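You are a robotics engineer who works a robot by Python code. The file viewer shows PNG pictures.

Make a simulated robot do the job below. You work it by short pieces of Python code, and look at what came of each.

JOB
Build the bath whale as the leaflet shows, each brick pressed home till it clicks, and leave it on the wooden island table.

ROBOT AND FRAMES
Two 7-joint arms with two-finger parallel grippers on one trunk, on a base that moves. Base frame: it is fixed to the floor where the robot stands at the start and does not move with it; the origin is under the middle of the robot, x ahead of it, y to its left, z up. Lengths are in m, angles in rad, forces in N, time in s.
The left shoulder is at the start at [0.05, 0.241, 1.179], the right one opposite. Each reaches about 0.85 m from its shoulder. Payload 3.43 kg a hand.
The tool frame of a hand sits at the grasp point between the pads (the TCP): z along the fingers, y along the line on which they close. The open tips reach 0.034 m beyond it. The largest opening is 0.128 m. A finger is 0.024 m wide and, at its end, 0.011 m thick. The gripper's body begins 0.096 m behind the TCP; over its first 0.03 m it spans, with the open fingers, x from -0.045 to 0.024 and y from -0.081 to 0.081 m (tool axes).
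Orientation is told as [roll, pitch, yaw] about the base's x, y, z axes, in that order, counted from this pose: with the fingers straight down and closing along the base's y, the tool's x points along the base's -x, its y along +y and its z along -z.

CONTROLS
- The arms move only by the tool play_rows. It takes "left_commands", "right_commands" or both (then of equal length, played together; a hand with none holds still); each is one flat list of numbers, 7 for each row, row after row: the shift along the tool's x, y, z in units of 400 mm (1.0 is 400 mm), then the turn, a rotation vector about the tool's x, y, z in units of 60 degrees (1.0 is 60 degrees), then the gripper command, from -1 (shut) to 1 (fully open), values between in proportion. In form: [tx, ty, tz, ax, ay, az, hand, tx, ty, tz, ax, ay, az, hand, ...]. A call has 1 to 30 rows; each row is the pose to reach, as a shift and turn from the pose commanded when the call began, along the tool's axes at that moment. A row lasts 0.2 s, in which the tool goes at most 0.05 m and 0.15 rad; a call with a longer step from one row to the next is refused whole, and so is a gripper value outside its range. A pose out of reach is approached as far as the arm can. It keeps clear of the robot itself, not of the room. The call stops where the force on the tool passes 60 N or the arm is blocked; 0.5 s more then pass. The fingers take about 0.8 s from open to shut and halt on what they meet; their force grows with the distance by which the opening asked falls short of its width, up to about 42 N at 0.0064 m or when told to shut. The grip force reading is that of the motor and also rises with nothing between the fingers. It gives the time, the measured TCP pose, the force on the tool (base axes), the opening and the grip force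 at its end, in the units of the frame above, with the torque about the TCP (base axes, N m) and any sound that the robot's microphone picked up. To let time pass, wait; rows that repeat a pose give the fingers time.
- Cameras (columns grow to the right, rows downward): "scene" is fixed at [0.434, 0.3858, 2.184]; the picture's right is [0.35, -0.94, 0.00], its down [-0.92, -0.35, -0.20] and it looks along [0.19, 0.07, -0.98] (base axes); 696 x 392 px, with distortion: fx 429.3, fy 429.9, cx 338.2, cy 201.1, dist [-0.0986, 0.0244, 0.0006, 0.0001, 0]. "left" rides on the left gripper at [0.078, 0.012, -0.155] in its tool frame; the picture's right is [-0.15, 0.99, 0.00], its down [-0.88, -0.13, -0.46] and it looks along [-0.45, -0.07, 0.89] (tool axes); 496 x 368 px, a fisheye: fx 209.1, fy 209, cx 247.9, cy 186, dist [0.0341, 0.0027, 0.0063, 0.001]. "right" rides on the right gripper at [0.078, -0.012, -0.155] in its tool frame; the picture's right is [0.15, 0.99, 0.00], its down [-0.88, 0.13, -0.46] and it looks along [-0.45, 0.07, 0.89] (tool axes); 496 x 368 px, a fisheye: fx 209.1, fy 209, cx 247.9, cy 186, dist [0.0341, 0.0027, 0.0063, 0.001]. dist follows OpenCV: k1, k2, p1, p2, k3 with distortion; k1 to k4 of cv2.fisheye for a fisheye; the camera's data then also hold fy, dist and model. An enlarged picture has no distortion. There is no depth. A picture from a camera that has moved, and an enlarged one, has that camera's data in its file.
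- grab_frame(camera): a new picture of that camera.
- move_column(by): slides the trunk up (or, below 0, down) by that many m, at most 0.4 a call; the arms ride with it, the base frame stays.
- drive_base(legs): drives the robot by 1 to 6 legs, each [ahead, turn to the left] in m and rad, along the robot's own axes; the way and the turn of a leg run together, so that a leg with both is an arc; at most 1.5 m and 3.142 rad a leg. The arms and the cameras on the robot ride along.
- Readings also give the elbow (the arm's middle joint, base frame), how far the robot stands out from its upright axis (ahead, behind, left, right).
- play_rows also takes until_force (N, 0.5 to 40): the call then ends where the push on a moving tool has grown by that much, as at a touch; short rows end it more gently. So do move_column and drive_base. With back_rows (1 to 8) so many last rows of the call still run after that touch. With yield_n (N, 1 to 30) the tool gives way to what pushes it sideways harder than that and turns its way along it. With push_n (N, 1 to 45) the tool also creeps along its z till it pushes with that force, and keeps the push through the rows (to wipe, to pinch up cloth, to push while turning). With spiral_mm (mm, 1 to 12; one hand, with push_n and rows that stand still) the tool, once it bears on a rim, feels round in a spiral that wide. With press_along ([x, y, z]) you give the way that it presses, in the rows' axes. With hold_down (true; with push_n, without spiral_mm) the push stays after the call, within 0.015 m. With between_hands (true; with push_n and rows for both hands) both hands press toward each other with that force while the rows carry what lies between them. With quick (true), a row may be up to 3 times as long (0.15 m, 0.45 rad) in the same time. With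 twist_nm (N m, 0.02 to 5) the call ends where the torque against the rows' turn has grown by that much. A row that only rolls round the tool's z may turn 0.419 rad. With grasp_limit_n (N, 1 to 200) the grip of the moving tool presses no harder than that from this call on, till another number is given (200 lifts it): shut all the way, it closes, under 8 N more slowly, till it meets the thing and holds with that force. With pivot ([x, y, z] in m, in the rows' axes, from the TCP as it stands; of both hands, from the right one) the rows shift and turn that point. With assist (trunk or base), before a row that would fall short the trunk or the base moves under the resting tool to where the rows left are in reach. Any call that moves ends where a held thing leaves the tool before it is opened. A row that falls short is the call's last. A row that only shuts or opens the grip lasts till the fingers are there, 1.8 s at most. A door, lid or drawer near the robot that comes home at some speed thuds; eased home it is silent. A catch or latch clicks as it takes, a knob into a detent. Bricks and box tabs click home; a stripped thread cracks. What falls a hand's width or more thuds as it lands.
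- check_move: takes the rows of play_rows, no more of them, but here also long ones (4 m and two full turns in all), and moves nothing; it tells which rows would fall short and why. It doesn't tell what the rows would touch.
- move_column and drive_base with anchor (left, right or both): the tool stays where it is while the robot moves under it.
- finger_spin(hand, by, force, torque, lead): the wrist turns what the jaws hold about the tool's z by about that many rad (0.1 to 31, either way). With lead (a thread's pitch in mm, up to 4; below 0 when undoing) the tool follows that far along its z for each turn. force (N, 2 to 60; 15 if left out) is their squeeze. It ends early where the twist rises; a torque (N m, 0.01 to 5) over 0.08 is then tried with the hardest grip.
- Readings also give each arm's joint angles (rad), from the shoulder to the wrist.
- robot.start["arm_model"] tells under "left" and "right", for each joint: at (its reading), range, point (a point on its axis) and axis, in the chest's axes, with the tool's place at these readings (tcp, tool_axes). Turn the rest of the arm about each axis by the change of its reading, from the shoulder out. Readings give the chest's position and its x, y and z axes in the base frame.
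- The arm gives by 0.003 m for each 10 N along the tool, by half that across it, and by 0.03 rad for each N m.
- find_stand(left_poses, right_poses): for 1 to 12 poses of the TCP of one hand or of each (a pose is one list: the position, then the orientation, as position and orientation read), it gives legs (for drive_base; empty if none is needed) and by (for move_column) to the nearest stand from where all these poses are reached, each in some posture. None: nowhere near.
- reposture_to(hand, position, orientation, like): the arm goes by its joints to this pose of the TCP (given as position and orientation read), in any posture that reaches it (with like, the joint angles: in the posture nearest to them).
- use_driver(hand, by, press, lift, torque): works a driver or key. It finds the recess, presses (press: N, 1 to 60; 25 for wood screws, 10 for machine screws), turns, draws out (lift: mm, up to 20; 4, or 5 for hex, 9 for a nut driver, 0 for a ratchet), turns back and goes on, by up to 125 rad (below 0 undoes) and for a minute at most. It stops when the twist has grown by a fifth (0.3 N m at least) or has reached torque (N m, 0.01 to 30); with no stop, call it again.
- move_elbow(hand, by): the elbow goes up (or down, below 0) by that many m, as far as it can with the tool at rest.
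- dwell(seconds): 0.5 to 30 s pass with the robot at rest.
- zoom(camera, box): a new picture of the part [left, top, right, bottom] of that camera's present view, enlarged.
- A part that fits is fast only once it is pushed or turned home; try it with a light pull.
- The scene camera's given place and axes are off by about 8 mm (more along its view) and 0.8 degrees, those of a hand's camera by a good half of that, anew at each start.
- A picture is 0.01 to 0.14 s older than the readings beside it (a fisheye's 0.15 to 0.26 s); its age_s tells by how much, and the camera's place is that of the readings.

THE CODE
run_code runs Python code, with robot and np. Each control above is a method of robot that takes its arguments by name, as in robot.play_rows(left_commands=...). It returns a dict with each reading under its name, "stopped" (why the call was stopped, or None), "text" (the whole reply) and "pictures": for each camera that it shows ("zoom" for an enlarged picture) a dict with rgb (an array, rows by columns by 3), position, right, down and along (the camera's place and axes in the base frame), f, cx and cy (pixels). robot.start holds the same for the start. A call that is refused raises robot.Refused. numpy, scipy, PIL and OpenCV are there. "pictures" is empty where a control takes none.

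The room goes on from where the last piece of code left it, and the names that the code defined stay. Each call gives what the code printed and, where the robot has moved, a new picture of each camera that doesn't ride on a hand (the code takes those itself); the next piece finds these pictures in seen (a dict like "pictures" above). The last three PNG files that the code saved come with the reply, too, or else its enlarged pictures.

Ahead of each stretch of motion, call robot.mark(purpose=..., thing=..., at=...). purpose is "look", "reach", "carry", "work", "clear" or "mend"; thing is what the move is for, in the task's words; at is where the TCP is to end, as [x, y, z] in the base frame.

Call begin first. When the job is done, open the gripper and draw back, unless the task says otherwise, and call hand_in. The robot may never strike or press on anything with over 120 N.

Request:
begin()

```text
The code runs in /workdir/runs/start0.
clock: 0.0
left_position: [0.3624, 0.39, 1.1008]
left_orientation: [0.001, -0.001, -0.001]
left_ft_force: [-0.2, 0.3, 0.1]
left_torque: [-0.02, -0.01, 0.01]
left_grip_width: 0.1279
left_gripper_force: 0.1
left_joint angles: [-0.103, 2.094, 0.295, 1.93, 2.117, -1.538, 0.457]
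left_elbow: [0.0844, 0.5069, 1.3368]
right_position: [0.5051, -0.427, 1.0969]
right_orientation: [0.001, 0.0, -0.003]
right_ft_force: [0.1, -0.3, 0.4]
right_torque: [-0.01, 0.01, 0.01]
right_grip_width: 0.128
right_gripper_force: 0.1
right_joint angles: [-0.674, 2.363, 0.532, 1.269, 2.227, -1.487, 0.14]
right_elbow: [0.2065, -0.4513, 1.3445]
trunk travel left (down, up): [-0.35, 0.051]
robot x, y, heading: [-0.001, 0.0004, -0.002]
stands out: [0.55, 0.28, 0.58, 0.522]
chest position: [-0.0009, 0.0003, 1.1794]
chest axes: [[1.0, 0.0, 0.0], [0.0, 1.0, 0.0], [0.0, 0.0, 1.0]]
at 0 s; pictures: scene
```

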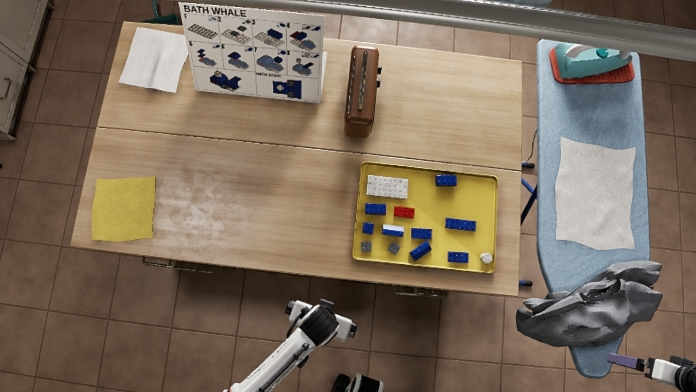

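```python
from PIL import Image
import cv2
print(robot.start.keys())
print({k:v for k,v in robot.start.items() if k not in('pictures','text')})
def save(p,name):
    Image.fromarray(p['rgb']).save(name)
z=robot.zoom(camera='scene',box=[170,0,335,110])
print(z['text']);
p=z['pictures']['zoom'];print({k:v for k,v in p.items() if k!='rgb'},p['rgb'].shape)
save(p,'leaf.png')
z=robot.zoom(camera='scene',box=[345,155,505,280])
p=z['pictures']['zoom'];print({k:v for k,v in p.items() if k!='rgb'},p['rgb'].shape)
save(p,'tray.png')
```

```text
dict_keys(['stopped', 'text', 'clock', 'left_position', 'left_orientation', 'left_ft_force', 'left_torque', 'left_grip_width', 'left_gripper_force', 'left_joint angles', 'left_elbow', 'right_position', 'right_orientation', 'right_ft_force', 'right_torque', 'right_grip_width', 'right_gripper_force', 'right_joint angles', 'right_elbow', 'trunk travel left (down, up)', 'robot x, y, heading', 'stands out', 'chest position', 'chest axes', 'pictures', 'arm_model'])
{'stopped': None, 'clock': 0.0, 'left_position': [0.3624, 0.39, 1.1008], 'left_orientation': [0.001, -0.001, -0.001], 'left_ft_force': [-0.2, 0.3, 0.1], 'left_torque': [-0.02, -0.01, 0.01], 'left_grip_width': 0.1279, 'left_gripper_force': 0.1, 'left_joint angles': [-0.103, 2.094, 0.295, 1.93, 2.117, -1.538, 0.457], 'left_elbow': [0.0844, 0.5069, 1.3368], 'right_position': [0.5051, -0.427, 1.0969], 'right_orientation': [0.001, 0.0, -0.003], 'right_ft_force': [0.1, -0.3, 0.4], 'right_torque': [-0.01, 0.01, 0.01], 'right_grip_width': 0.128, 'right_gripper_force': 0.1, 'right_joint angles': [-0.674, 2.363, 0.532, 1.269, 2.227, -1.487, 0.14], 'right_elbow': [0.2065, -0.4513, 1.3445], 'trunk travel left (down, up)': [-0.35, 0.051], 'robot x, y, heading': [-0.001, 0.0004, -0.002], 'stands out':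 [0.55, 0.28, 0.58, 0.522], 'chest position': [-0.0009, 0.0003, 1.1794], 'chest axes': [[1.0, 0.0, 0.0], [0.0, 1.0, 0.0], [0.0, 0.0, 1.0]], 'arm_model': {'left': {'at': [-0.10385, 2.09422, 0.29566, 1.93068, 2.11621, -1.53729, 0.45797], 'range': [[-1.15192, 2.96706], [-0.40143, 2.56563], [-2.56563, 2.56563], [0.03491, 2.51327], [-2.86234, 2.86234], [-2.00713, 2.00713], [-3.00197, 3.00197]], 'point': [[0.05, 0.1768, 0.0], [0.05, 0.2412, 0.0], [0.0548, 0.3217, 0.0462], [0.0856, 0.5067, 0.1571], [0.1796, 0.4796, 0.1644], [0.3625, 0.3896, 0.1576], [0.3625, 0.3896, 0.1026]], 'axis': [[0.0, -1.0, 0.0], [0.9946, 0.0, -0.1036], [-0.0518, -0.8662, -0.4971], [0.2039, 0.4781, -0.8543], [-0.8968, 0.4412, 0.0329], [-0.4415, -0.8973, -0.0002], [-0.0006, 0.0001, 1.0]], 'slides': [False, False, False, False, False, False, False], 'tcp': [0.3626, 0.3895, -0.0784], 'tool_axes': [[-1.0, -0.0007, -0.0006], [-0.0007, 1.0, -0.0001], [0.0006, -0.0001, -1.0]]}, 'right': {'at': [-0.67457, 2.363, 0.53302, 1.26973, 2.22652, -1.48737, 0.13928], 'range': [[-1.15192, 2.96706], [-0.40143, 2.56563], [-2.56563, 2.56563], [0.03491, 2.51327], [-2.86234, 2.86234], [-2.00713, 2.00713], [-3.00197, 3.00197]], 'point': [[0.05, -0.1767, 0.0], [0.05, -0.2411, 0.0], [0.0913, -0.3065, 0.0517], [0.2057, -0.4516, 0.1672], [0.3037, -0.454, 0.1714], [0.505, -0.4261, 0.1545], [0.5051, -0.4261, 0.0995]], 'axis': [[0.0, -1.0, 0.0], [-0.781, 0.0, 0.6246], [0.4446, -0.7023, 0.556], [-0.019, 0.6131, 0.7897], [0.9871, 0.1371, -0.0827], [0.1376, -0.9905, 0.0003], [0.0006, -0.0002, -1.0]], 'slides': [False, False, False, False, False, False, False], 'tcp': [0.5052, -0.4261, -0.0815], 'tool_axes': [[-1.0, 0.0012, -0.0006], [0.0012, 1.0, -0.0002], [0.0006, -0.0002, -1.0]]}}}
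3.33 times; it has an f, cx and cy of its own
{'position': array([0.434 , 0.3858, 2.184 ]), 'right': array([ 0.3546, -0.935 ,  0.    ]), 'down': array([-0.9154, -0.3471, -0.2039]), 'along': array([ 0.1907,  0.0723, -0.979 ]), 'f': 1427.8, 'cx': 643.6, 'cy': 693.5, 'age_s': 0.025} (390, 696, 3)
{'position': array([0.434 , 0.3858, 2.184 ]), 'right': array([ 0.3546, -0.935 ,  0.    ]), 'down': array([-0.9154, -0.3471, -0.2039]), 'along': array([ 0.1907,  0.0723, -0.979 ]), 'f': 1316.4, 'cx': 77.0, 'cy': 143.6, 'age_s': 0.025} (390, 696, 3)
at 0 s; pictures: leaf.png, tray.png
```

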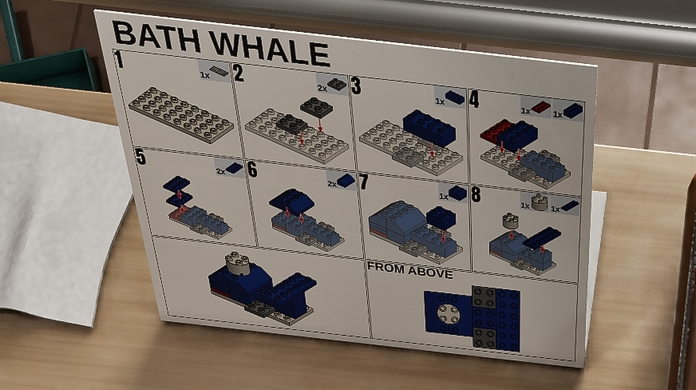

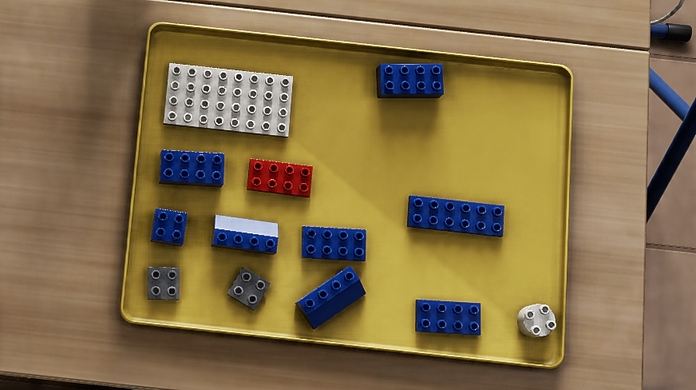

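```python
def Z(box,name,cam='scene',up=2):
    z=robot.zoom(camera=cam,box=box)
    p=z['pictures']['zoom']
    im=Image.fromarray(p['rgb'])
    if up!=1: im=im.resize((im.width*up,im.height*up),Image.LANCZOS)
    im.save(name)
    print(z['text'],{k:v for k,v in p.items() if k in('f','cx','cy')},p['rgb'].shape)
    return p
a=Z([180,10,262,56],'a.png')
b=Z([250,16,332,62],'b.png')
c=Z([185,50,320,108],'c.png')
```

```text
7.75 times; it has an f, cx and cy of its own {'f': 3326.5, 'cx': 1281.5, 'cy': 1529.3} (390, 696, 3)
7.99 times; it has an f, cx and cy of its own {'f': 3431.0, 'cx': 733.8, 'cy': 1511.9} (390, 696, 3)
5.01 times; it has an f, cx and cy of its own {'f': 2152.3, 'cx': 787.6, 'cy': 817.2} (390, 696, 3)
at 0 s; pictures: a.png, b.png, c.png
```

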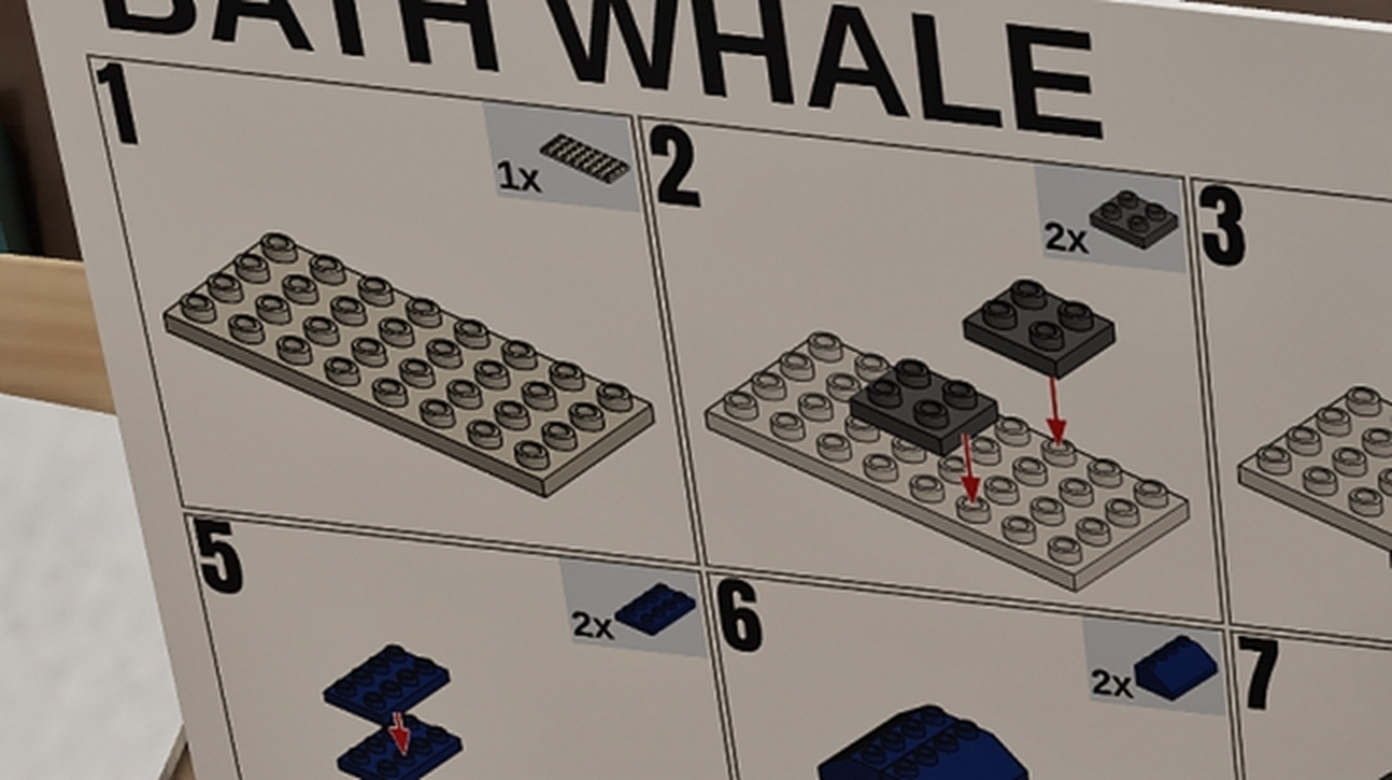

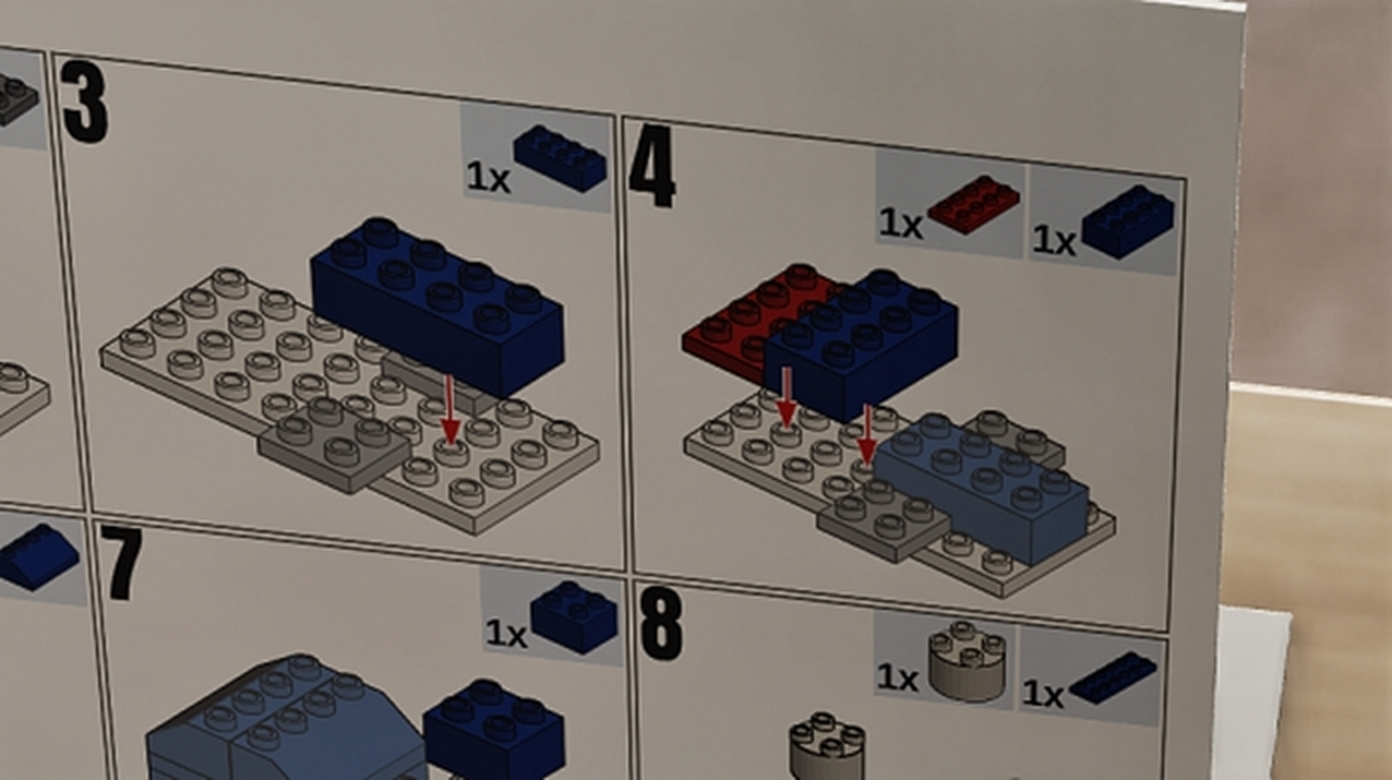

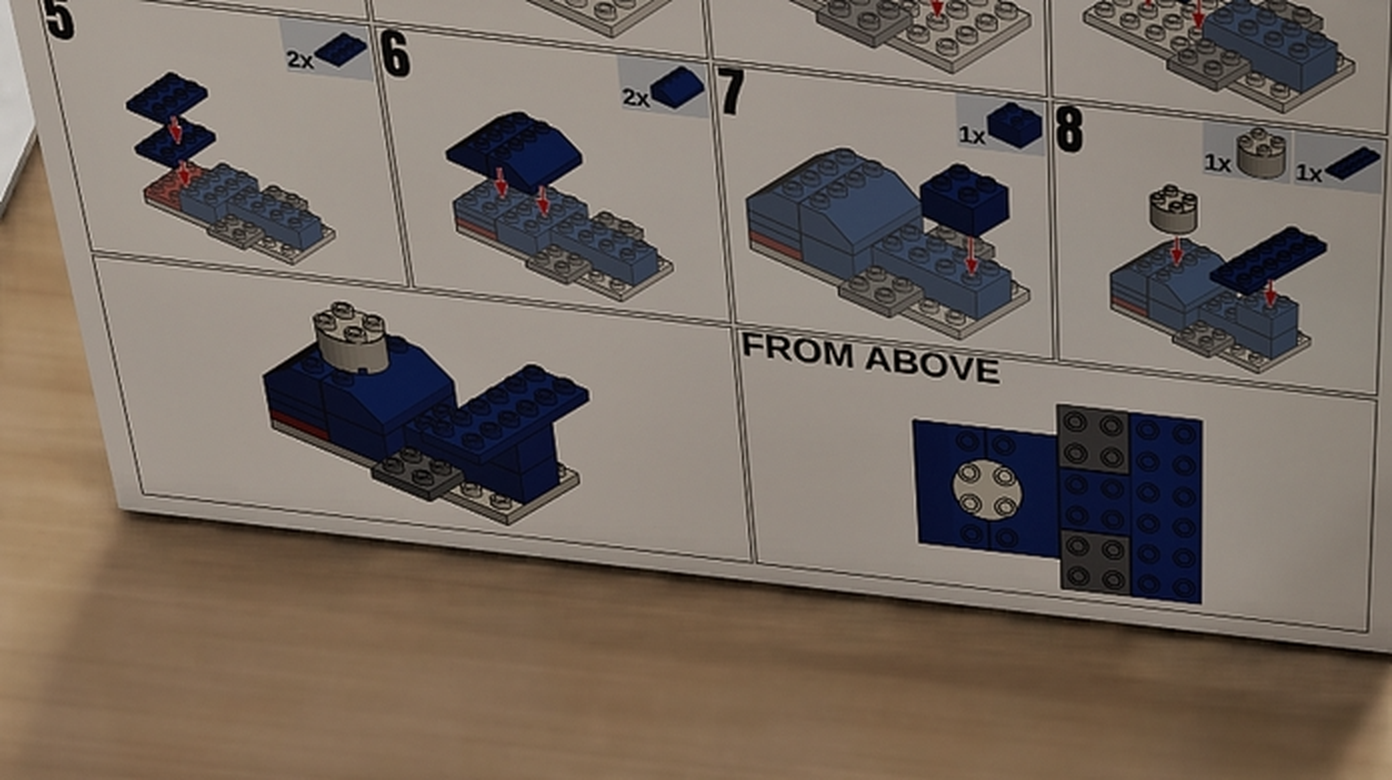

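```python
def Z(box,name,cam='scene',up=2,gain=1.0,gam=1.0):
    z=robot.zoom(camera=cam,box=box)
    p=z['pictures']['zoom']
    arr=np.clip(((p['rgb']/255.)**gam)*gain*255,0,255).astype(np.uint8)
    im=Image.fromarray(arr)
    if up!=1: im=im.resize((im.width*up,im.height*up),Image.LANCZOS)
    im.save(name)
    return p
a=Z([190,48,256,80],'a.png',gam=0.6)
b=Z([250,52,320,88],'b.png',gam=0.6)
c=Z([200,70,310,104],'c.png',gam=0.6)
```

```text
at 0 s; pictures: a.png, b.png, c.png
```

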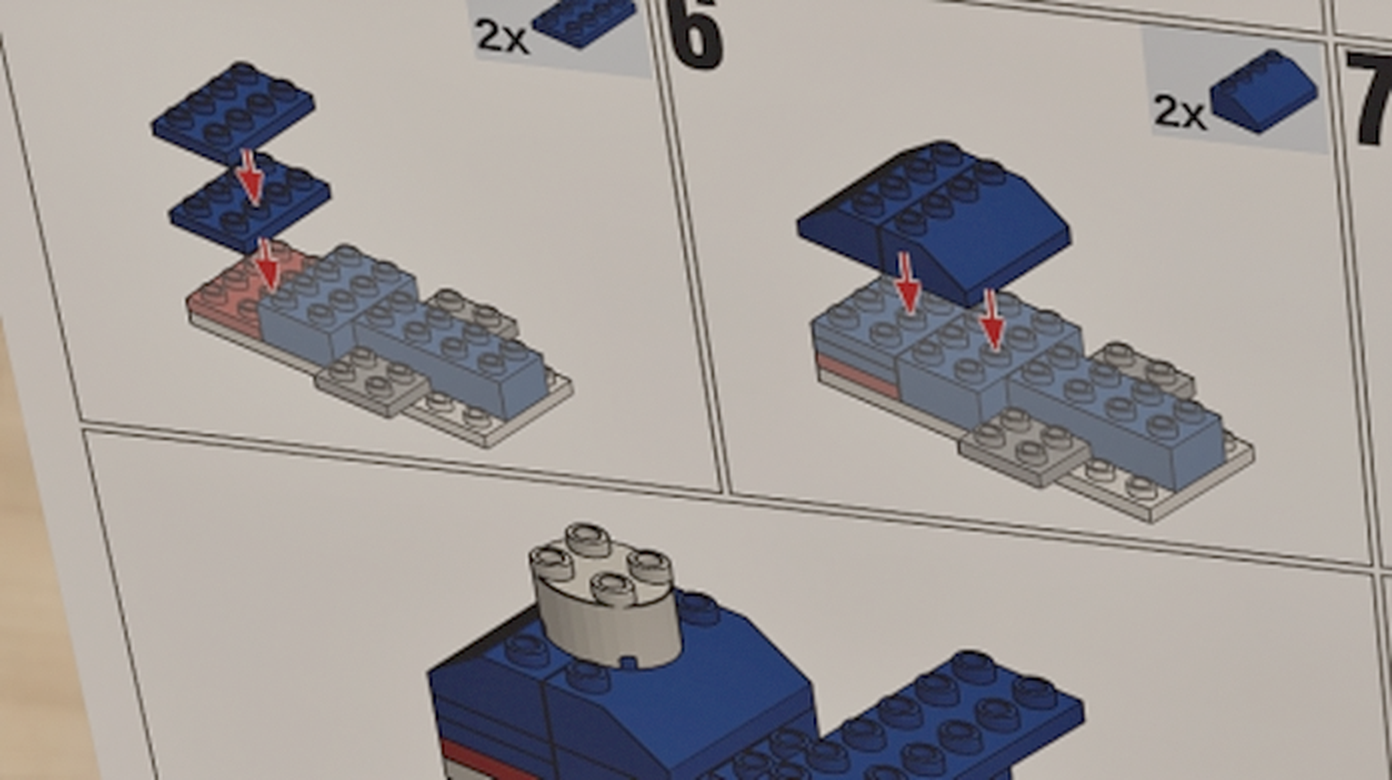

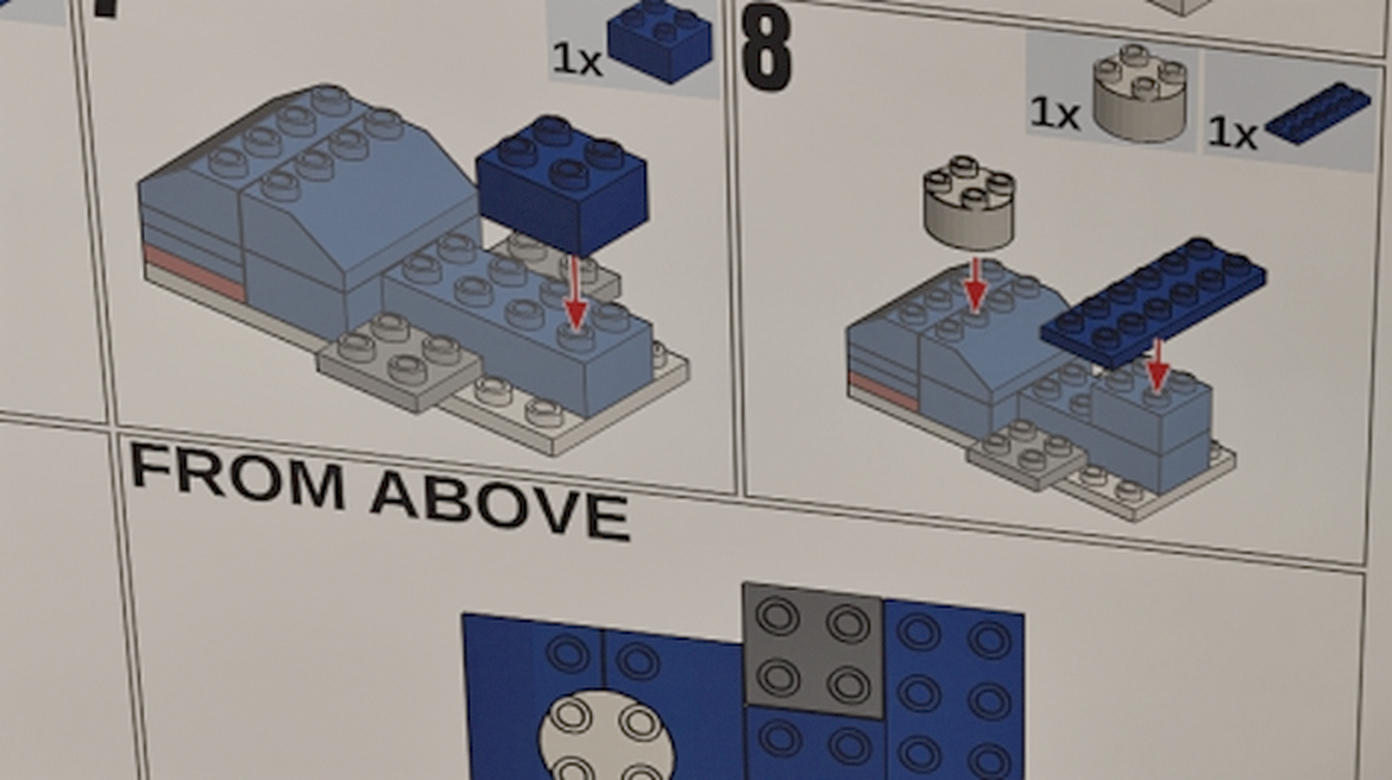

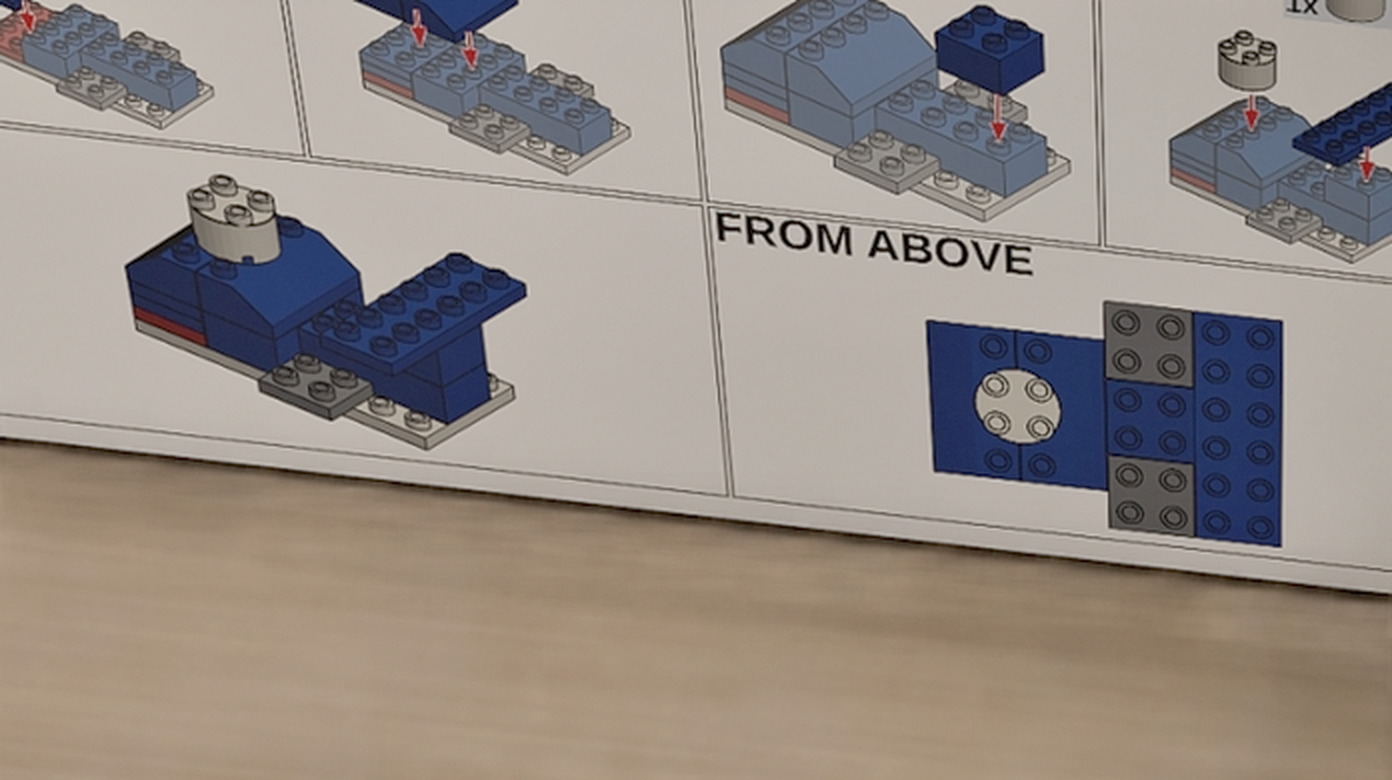

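```python
t1=Z([355,165,440,215],'a.png',gam=0.7)
t2=Z([355,215,440,265],'b.png',gam=0.7)
L=robot.grab_frame(camera='left'); R=robot.grab_frame(camera='right')
pl=L['pictures']['left']; pr=R['pictures']['right']
print({k:v for k,v in pl.items() if k!='rgb'})
Image.fromarray(np.hstack([pl['rgb'],pr['rgb']])).resize((1984,736),Image.LANCZOS).save('c.png')
```

```text
{'position': array([0.2858, 0.4014, 1.2565]), 'right': array([ 1.469e-01,  9.891e-01, -3.000e-04]), 'down': array([ 0.8795, -0.1305,  0.4576]), 'along': array([ 0.4526, -0.0674, -0.8891]), 'f': 209.1, 'cx': 247.9, 'cy': 186.0, 'fy': 209.0, 'dist': array([0.0341, 0.0027, 0.0063, 0.001 ]), 'model': 'fisheye', 'age_s': 0.186}
at 0 s; pictures: a.png, b.png, c.png
```

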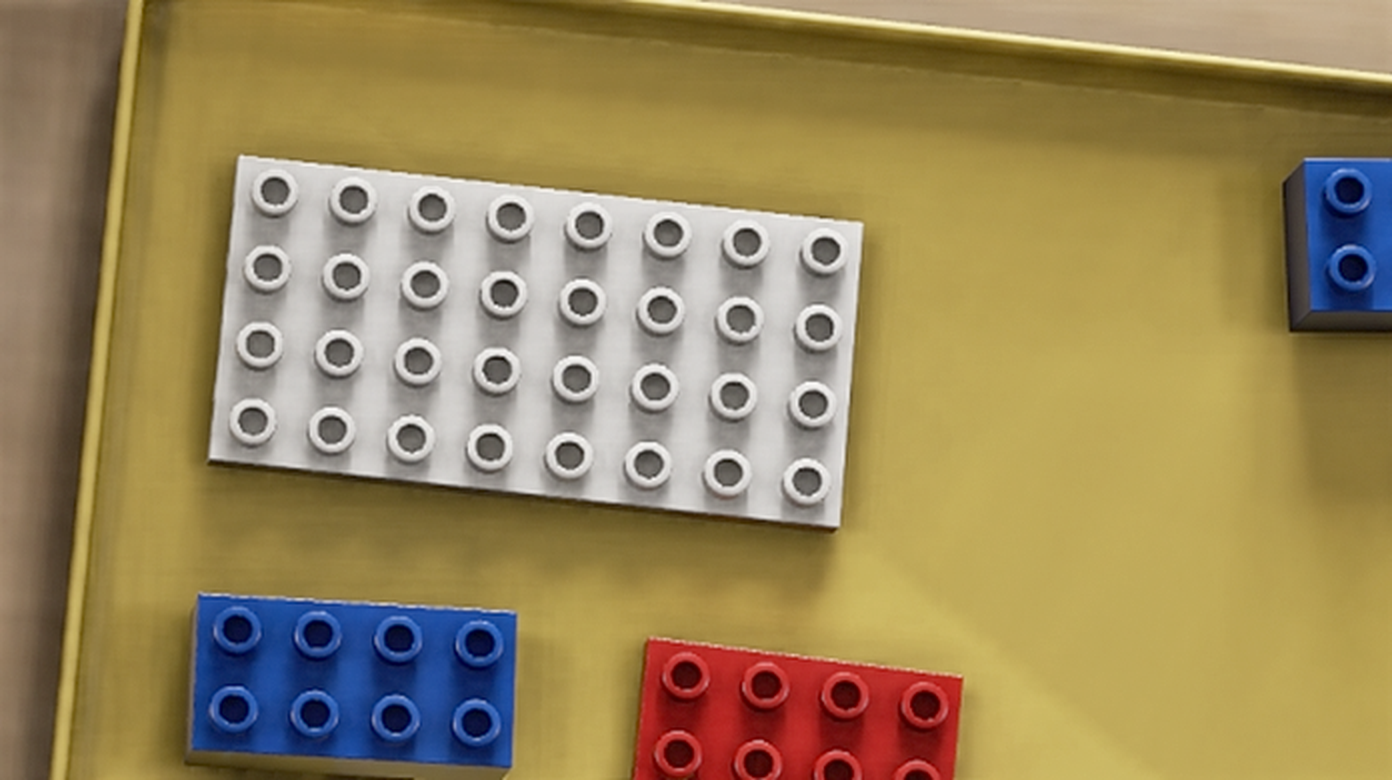

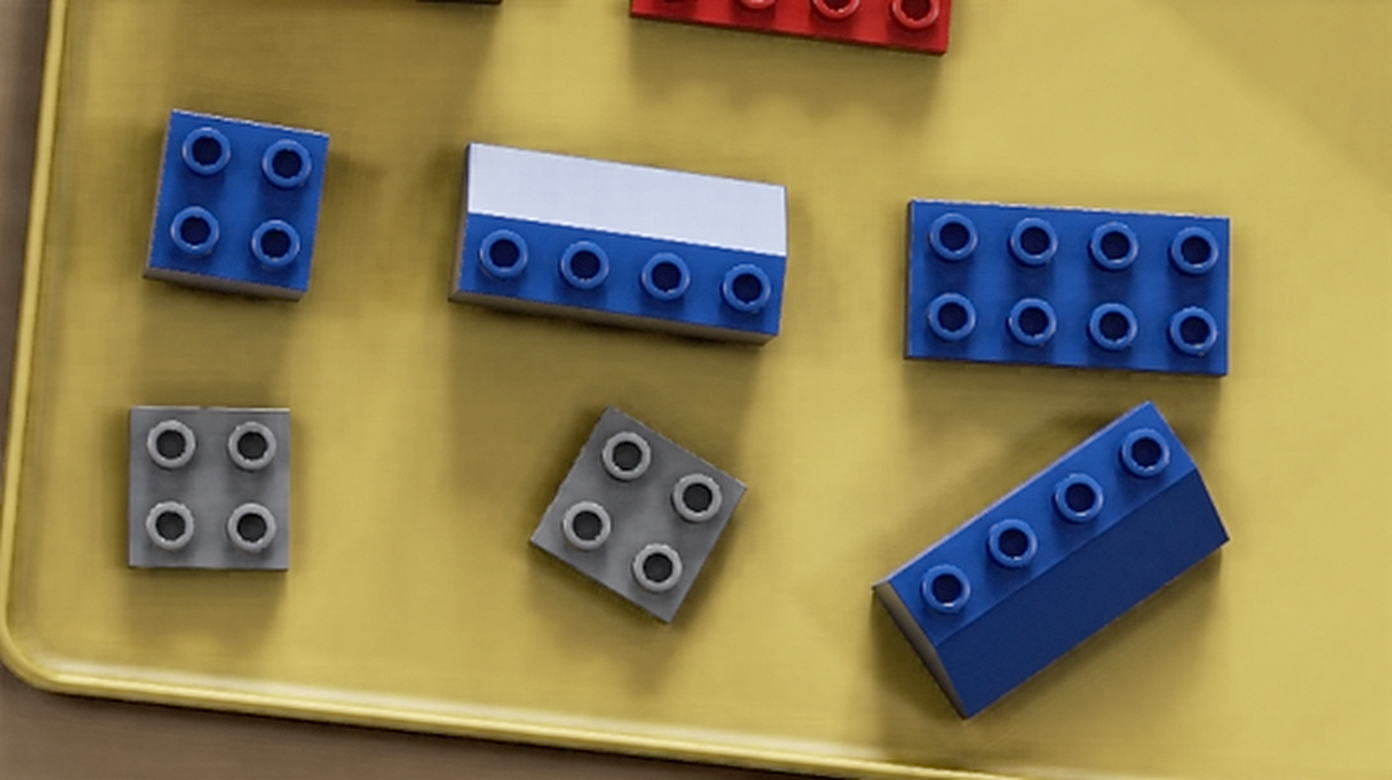

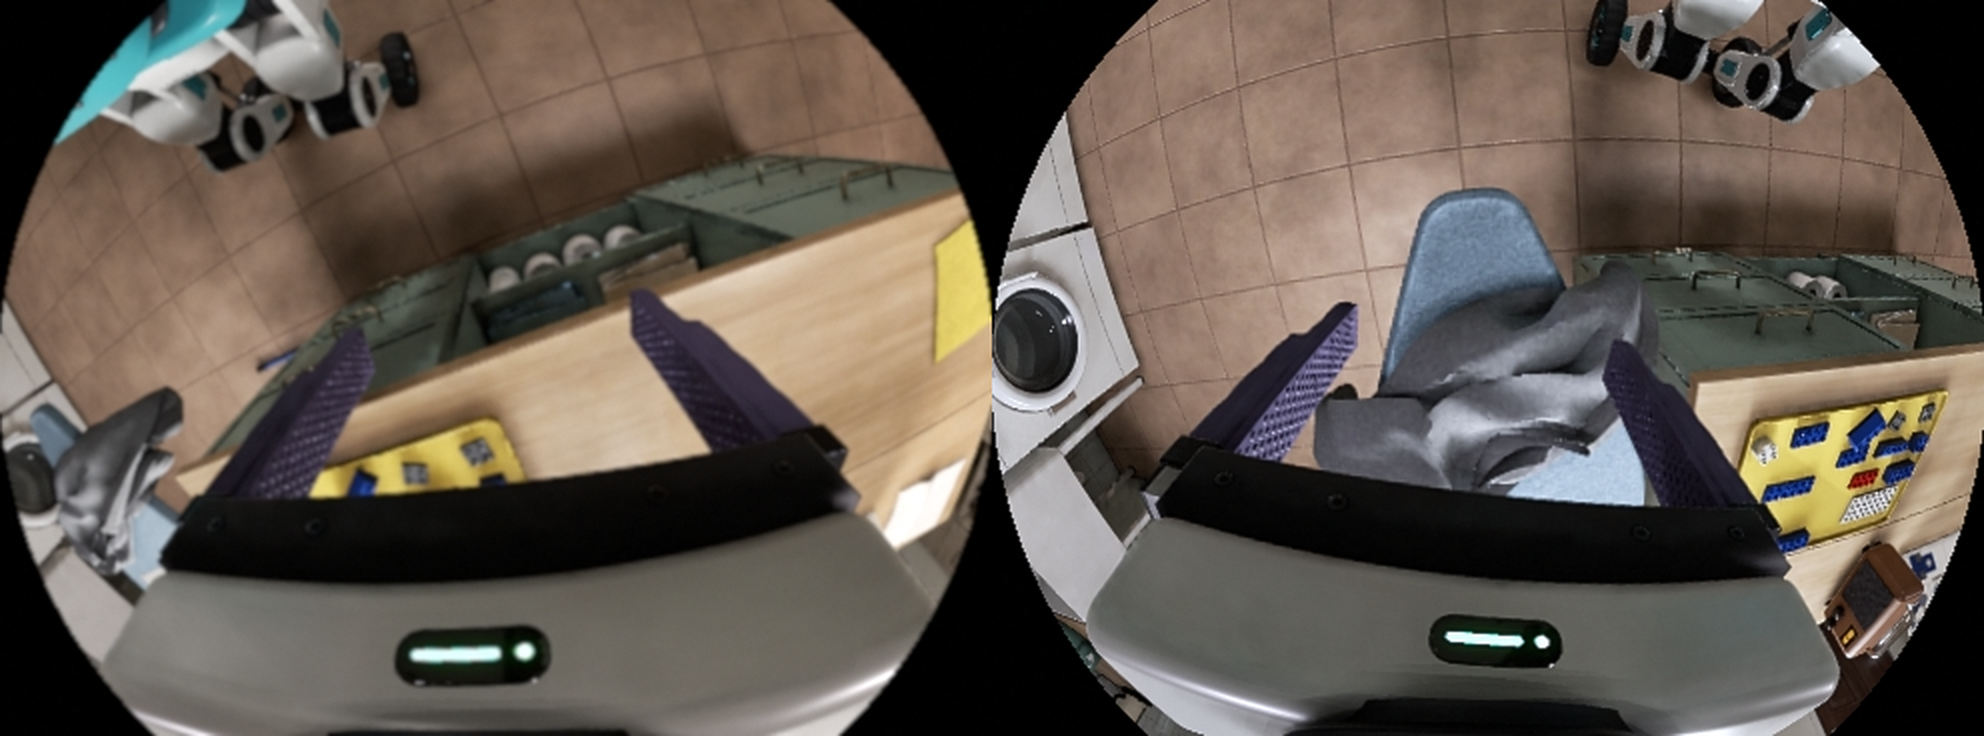

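```python
from scipy.spatial.transform import Rotation as Rot
from scipy.optimize import least_squares
from scipy import ndimage as ndi
np.set_printoptions(precision=4,suppress=True,linewidth=160)
def ray(p,u,v):
    d=p['along']+p['right']*(u-p['cx'])/p['f']+p['down']*(v-p['cy'])/p['f']
    return d/np.linalg.norm(d)
def onz(p,u,v,z):
    d=ray(p,u,v); return p['position']+d*(z-p['position'][2])/d[2]
def proj(p,X):
    X=np.atleast_2d(X)-p['position']
    M=np.array([p['right'],p['down'],p['along']]).T
    c=np.linalg.solve(M,X.T).T
    return np.c_[p['cx']+p['f']*c[:,0]/c[:,2],p['cy']+p['f']*c[:,1]/c[:,2]]
# white plate from t1 (coords in 2x picture)
pts={(0,0):(274,190),(7,0):(824,251),(0,3):(253,421),(7,3):(806,481)}
for z in (0.80,0.85,0.9):
    P={k:onz(t1,(v[0]-.5)/2,(v[1]-.5)/2,z) for k,v in pts.items()}
    print(z,np.linalg.norm(P[0,0]-P[7,0])/7,np.linalg.norm(P[0,3]-P[7,3])/7,np.linalg.norm(P[0,0]-P[0,3])/3,P[0,0],P[7,3])
t3=Z([420,165,505,215],'a.png',gam=0.7)
t4=Z([420,215,505,275],'b.png',gam=0.7)
zr=robot.zoom(camera='right',box=[370,185,490,285]); zr=zr['pictures']['zoom']; Image.fromarray(zr['rgb']).resize((zr['rgb'].shape[1]*2,zr['rgb'].shape[0]*2),Image.LANCZOS).save('c.png')
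print({k:v for k,v in zr.items() if k!='rgb'},zr['rgb'].shape)
```

```text
0.8 0.016940631741962003 0.01690587493692119 0.017076407325788426 [0.8184 0.4162 0.8   ] [0.7984 0.2884 0.8   ]
0.85 0.01632861469926107 0.016295113559142243 0.016459485095810522 [0.8045 0.4151 0.85  ] [0.7852 0.2919 0.85  ]
0.9 0.01571659765656013 0.01568435218136329 0.01584256286583262 [0.7907 0.414  0.9   ] [0.772  0.2954 0.9   ]
{'position': array([ 0.429 , -0.4375,  1.2519]), 'right': array([-0.1441,  0.9896, -0.0009]), 'down': array([0.8803, 0.1286, 0.4567]), 'along': array([ 0.452 ,  0.0651, -0.8897]), 'f': 230.4, 'cx': 1.7, 'cy': 1.7, 'age_s': 0.23} (496, 496, 3)
at 0 s; pictures: a.png, b.png, c.png
```

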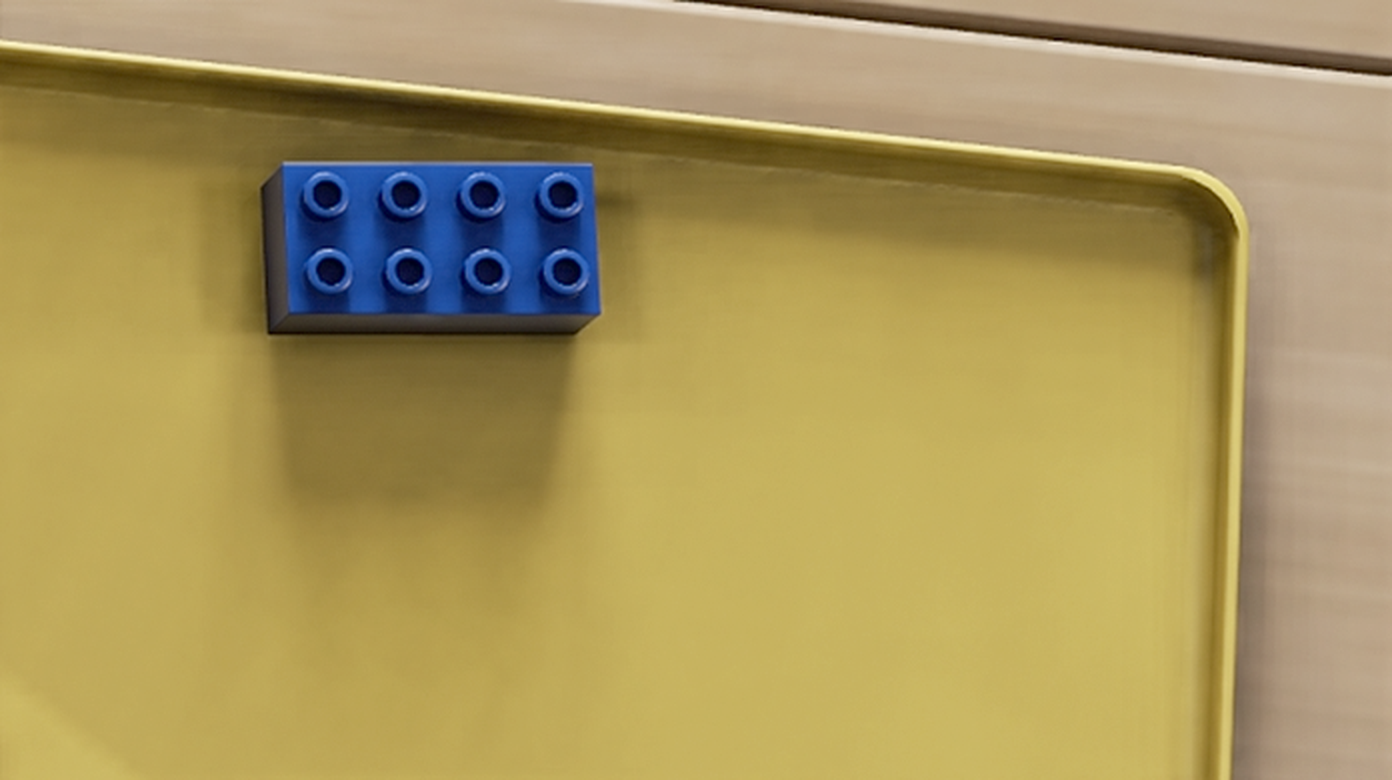

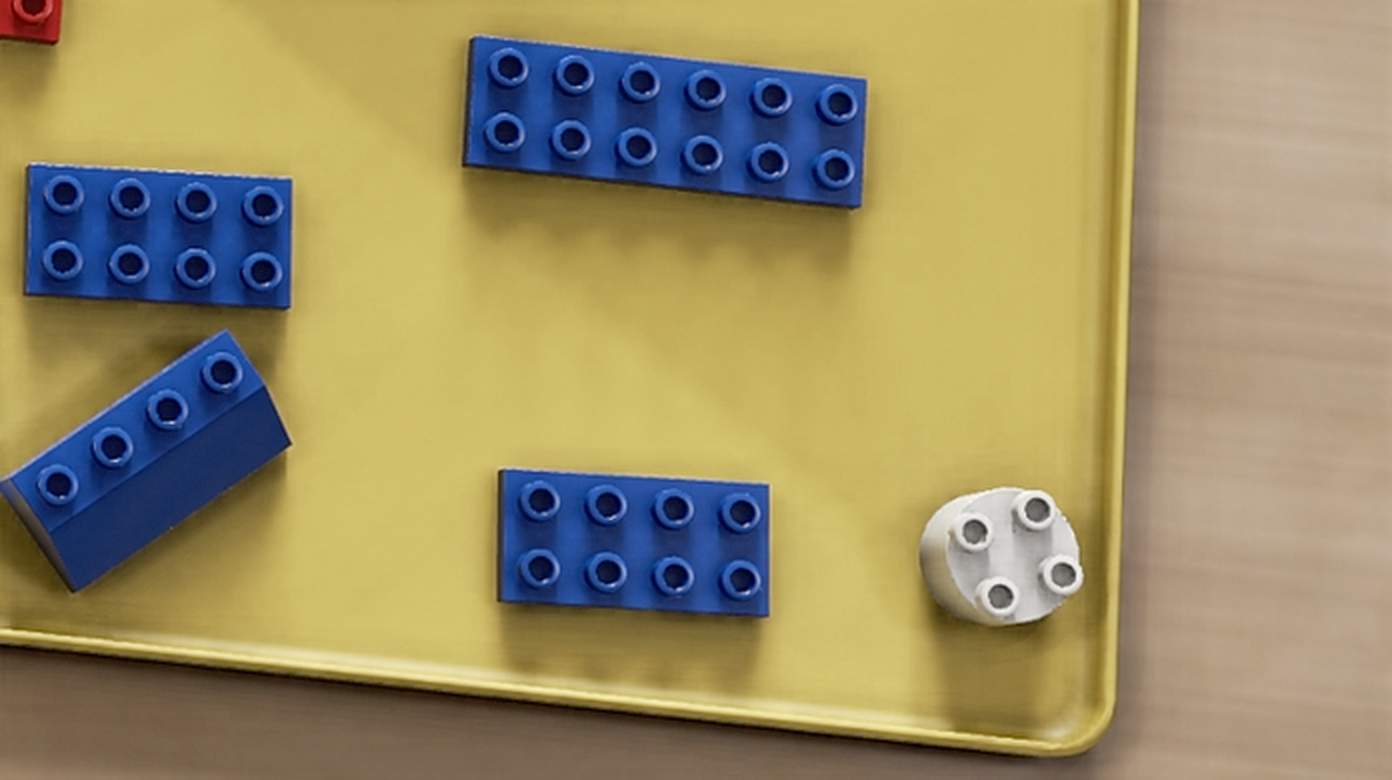

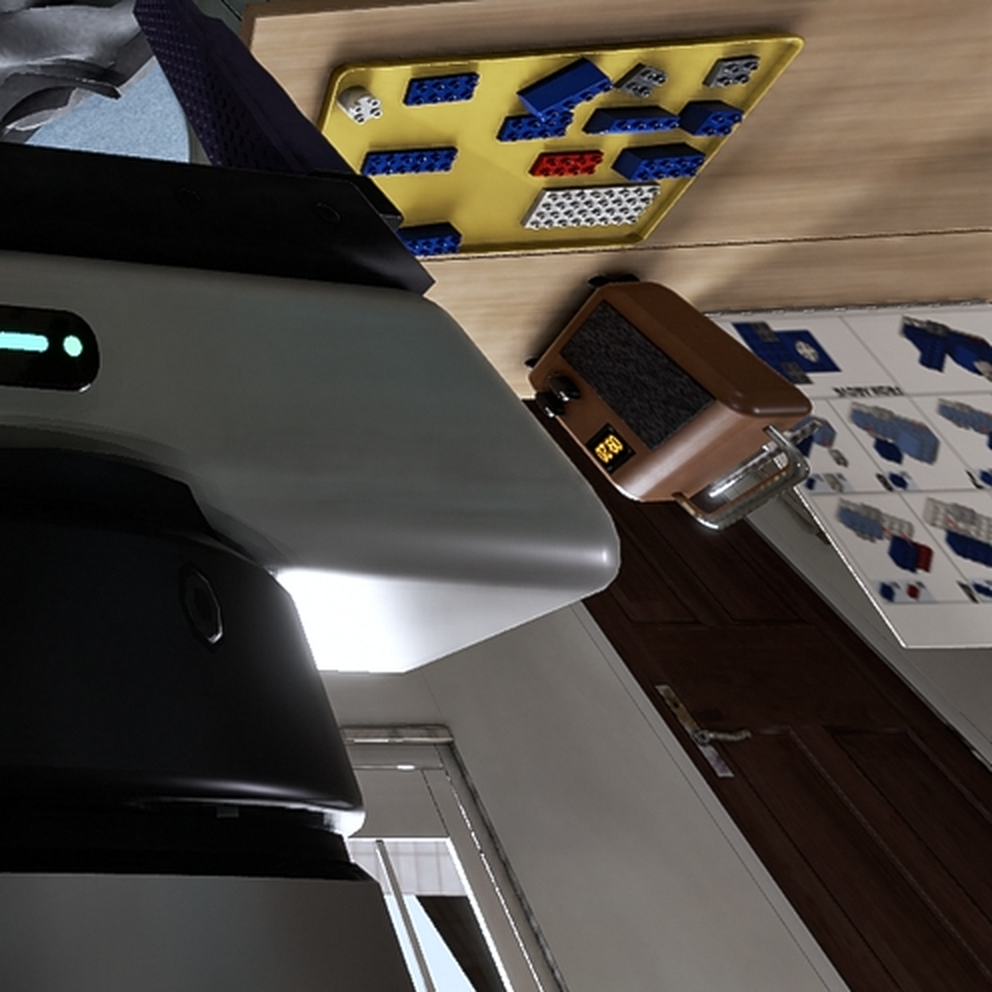

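```python
PIT=0.016
def refine_hole(p,u,v,r):
    g=p['rgb'].astype(float).max(axis=2)
    for _ in range(4):
        x0,y0=int(round(u)),int(round(v)); R_=int(np.ceil(r))+1
        sub=g[y0-R_:y0+R_+1,x0-R_:x0+R_+1]
        yy,xx=np.mgrid[y0-R_:y0+R_+1,x0-R_:x0+R_+1]
        m=(xx-u)**2+(yy-v)**2<=r*r
        lo,hi=np.percentile(sub[m],15),np.percentile(sub[m],85)
        w=np.clip((hi*0.7+lo*0.3-sub)/((hi-lo)*0.4),0,1)*m
        u,v=(w*xx).sum()/w.sum(),(w*yy).sum()/w.sum()
    return u,v
def grid(nx,ny):
    return np.array([[(i-(nx-1)/2)*PIT,(j-(ny-1)/2)*PIT] for i in range(nx) for j in range(ny)])
def place(G,x,y,a,z):
    c,s=np.cos(a),np.sin(a)
    return np.c_[x+c*G[:,0]-s*G[:,1],y+s*G[:,0]+c*G[:,1],np.full(len(G),z)]
def fitpart(p,nx,ny,A,B,z,r):
    # A,B: 2x pixel coords of diagonal corner studs (A: left-top, B: right-bottom)
    G=grid(nx,ny)
    a=onz(p,(A[0]-.5)/2,(A[1]-.5)/2,z); b=onz(p,(B[0]-.5)/2,(B[1]-.5)/2,z)
    c=(a+b)/2; d=b-a
    ang=np.arctan2(d[1],d[0])-np.arctan2(-(ny-1),(nx-1))
    uv=proj(p,place(G,c[0],c[1],ang,z)); uv=np.array([refine_hole(p,u,v,r) for u,v in uv])
    f=least_squares(lambda q:(proj(p,place(G,q[0],q[1],q[2],z))-uv).ravel(),[c[0],c[1],ang])
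    f2=least_squares(lambda q:(proj(p,place(G,*q))-uv).ravel(),[c[0],c[1],ang,z])
    return f.x,np.sqrt(np.mean(f.fun**2)),f2.x[3]
ZF=0.865; HP=0.0064; HB=0.0192; HS=0.0036
spec={'white':(t1,8,4,(274,190),(806,481),HP,9),
'brickA':(t1,4,2,(237,629),(476,722),HB,9),
'b22':(t2,2,2,(205,151),(275,243),HB,9),
'slope1':(t2,4,1,(503,254),(746,287),HB,9),
'plate1':(t2,4,2,(953,237),(1193,330),HP,9),
'grey1':(t2,2,2,(171,443),(251,526),HP,9),
'grey2':(t2,2,2,(626,455),(657,567),HP,9),
'slope2':(t2,4,1,(946,589),(1145,452),HB,9),
'brickB':(t3,4,2,(326,194),(565,271),HB,9),
'p26':(t4,6,2,(509,67),(834,169),HP,7.5),
'plate2':(t4,4,2,(539,500),(741,579),HP,7.5),
'round':(t4,2,2,(972,531),(1062,574),HB,7.5)}
t5=Z([375,190,440,230],'a.png',gam=0.7)
S={}
for k,(p,nx,ny,A,B,h,r) in spec.items():
    q,e,z=fitpart(p,nx,ny,A,B,ZF+h+HS,r); S[k]=q
    print(k,q[:2],np.degrees(q[2]).round(1),round(e,2),round(z,4))
sc=robot.start['pictures']['scene']
def sray(u,v):
    K=np.array([[sc['f'],0,sc['cx']],[0,sc['fy'],sc['cy']],[0,0,1]])
    x,y=cv2.undistortPoints(np.array([[[u,v]]],float),K,np.array(sc['dist']))[0,0]
    return sc['along']+x*sc['right']+y*sc['down']
def sz(u,v,z):
    d=sray(u,v); return sc['position']+d*(z-sc['position'][2])/d[2]
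for n,(u,v,z) in dict(tNL=(71,247,.862),tNR=(518,295,.862),tFR=(522,62,.862),trNL=(352,260,.875),trNR=(496,276,.875),trFL=(360,161,.875),trFR=(497,175,.875),board=(595,377,.85),boardL=(540,260,.85),cloth=(517,322,.88),clothb=(545,347,.88),ycloth=(155,240,.862),ycloth2=(156,177,.862),radio=(360,137,.862),leaf=(322,103,.862),hand1=(420,295,.75),hand2=(175,267,.75),dust1=(235,200,.862)).items(): print(n,sz(u,v,z))
```

```text
white [0.7881 0.3539] -75.6 0.23 0.8783
brickA [0.7063 0.3651] -72.5 0.13 0.8917
b22 [0.6418 0.3662] -78.3 0.08 0.8917
slope1 [0.6549 0.2904] -77.4 0.06 0.8898
plate1 [0.6863 0.2054] -72.6 0.09 0.8753
grey1 [0.5878 0.3519] -70.3 0.07 0.8775
grey2 [0.6132 0.2707] -100.1 0.07 0.8763
slope2 [0.6378 0.1974] -35.7 0.02 0.8881
brickB [0.8717 0.1868] -69.3 0.12 0.8848
p26 [0.7563 0.0994] -75.7 0.18 0.8704
plate2 [0.6568 0.076 ] -72.6 0.12 0.8703
round [ 0.6832 -0.0049] -50.8 0.09 0.8819
tNL [0.2491 1.229  0.862 ]
tNR [ 0.6124 -0.1371  0.862 ]
tFR [1.3798 0.0609 0.862 ]
trNL [0.5334 0.3787 0.875 ]
trNR [ 0.6418 -0.0505  0.875 ]
trFL [0.8352 0.4638 0.875 ]
trFR [0.9489 0.0377 0.875 ]
board [ 0.4594 -0.4452  0.85  ]
boardL [ 0.7426 -0.1784  0.85  ]
cloth [ 0.5325 -0.1503  0.88  ]
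clothb [ 0.4915 -0.2535  0.88  ]
ycloth [0.3707 0.9779 0.862 ]
ycloth2 [0.5567 1.064  0.862 ]
radio [0.9157 0.4926 0.862 ]
leaf [0.9833 0.6516 0.862 ]
hand1 [0.5143 0.1286 0.75  ]
hand2 [0.3079 0.9243 0.75  ]
dust1 [0.579  0.7901 0.862 ]
at 0 s; pictures: a.png
```

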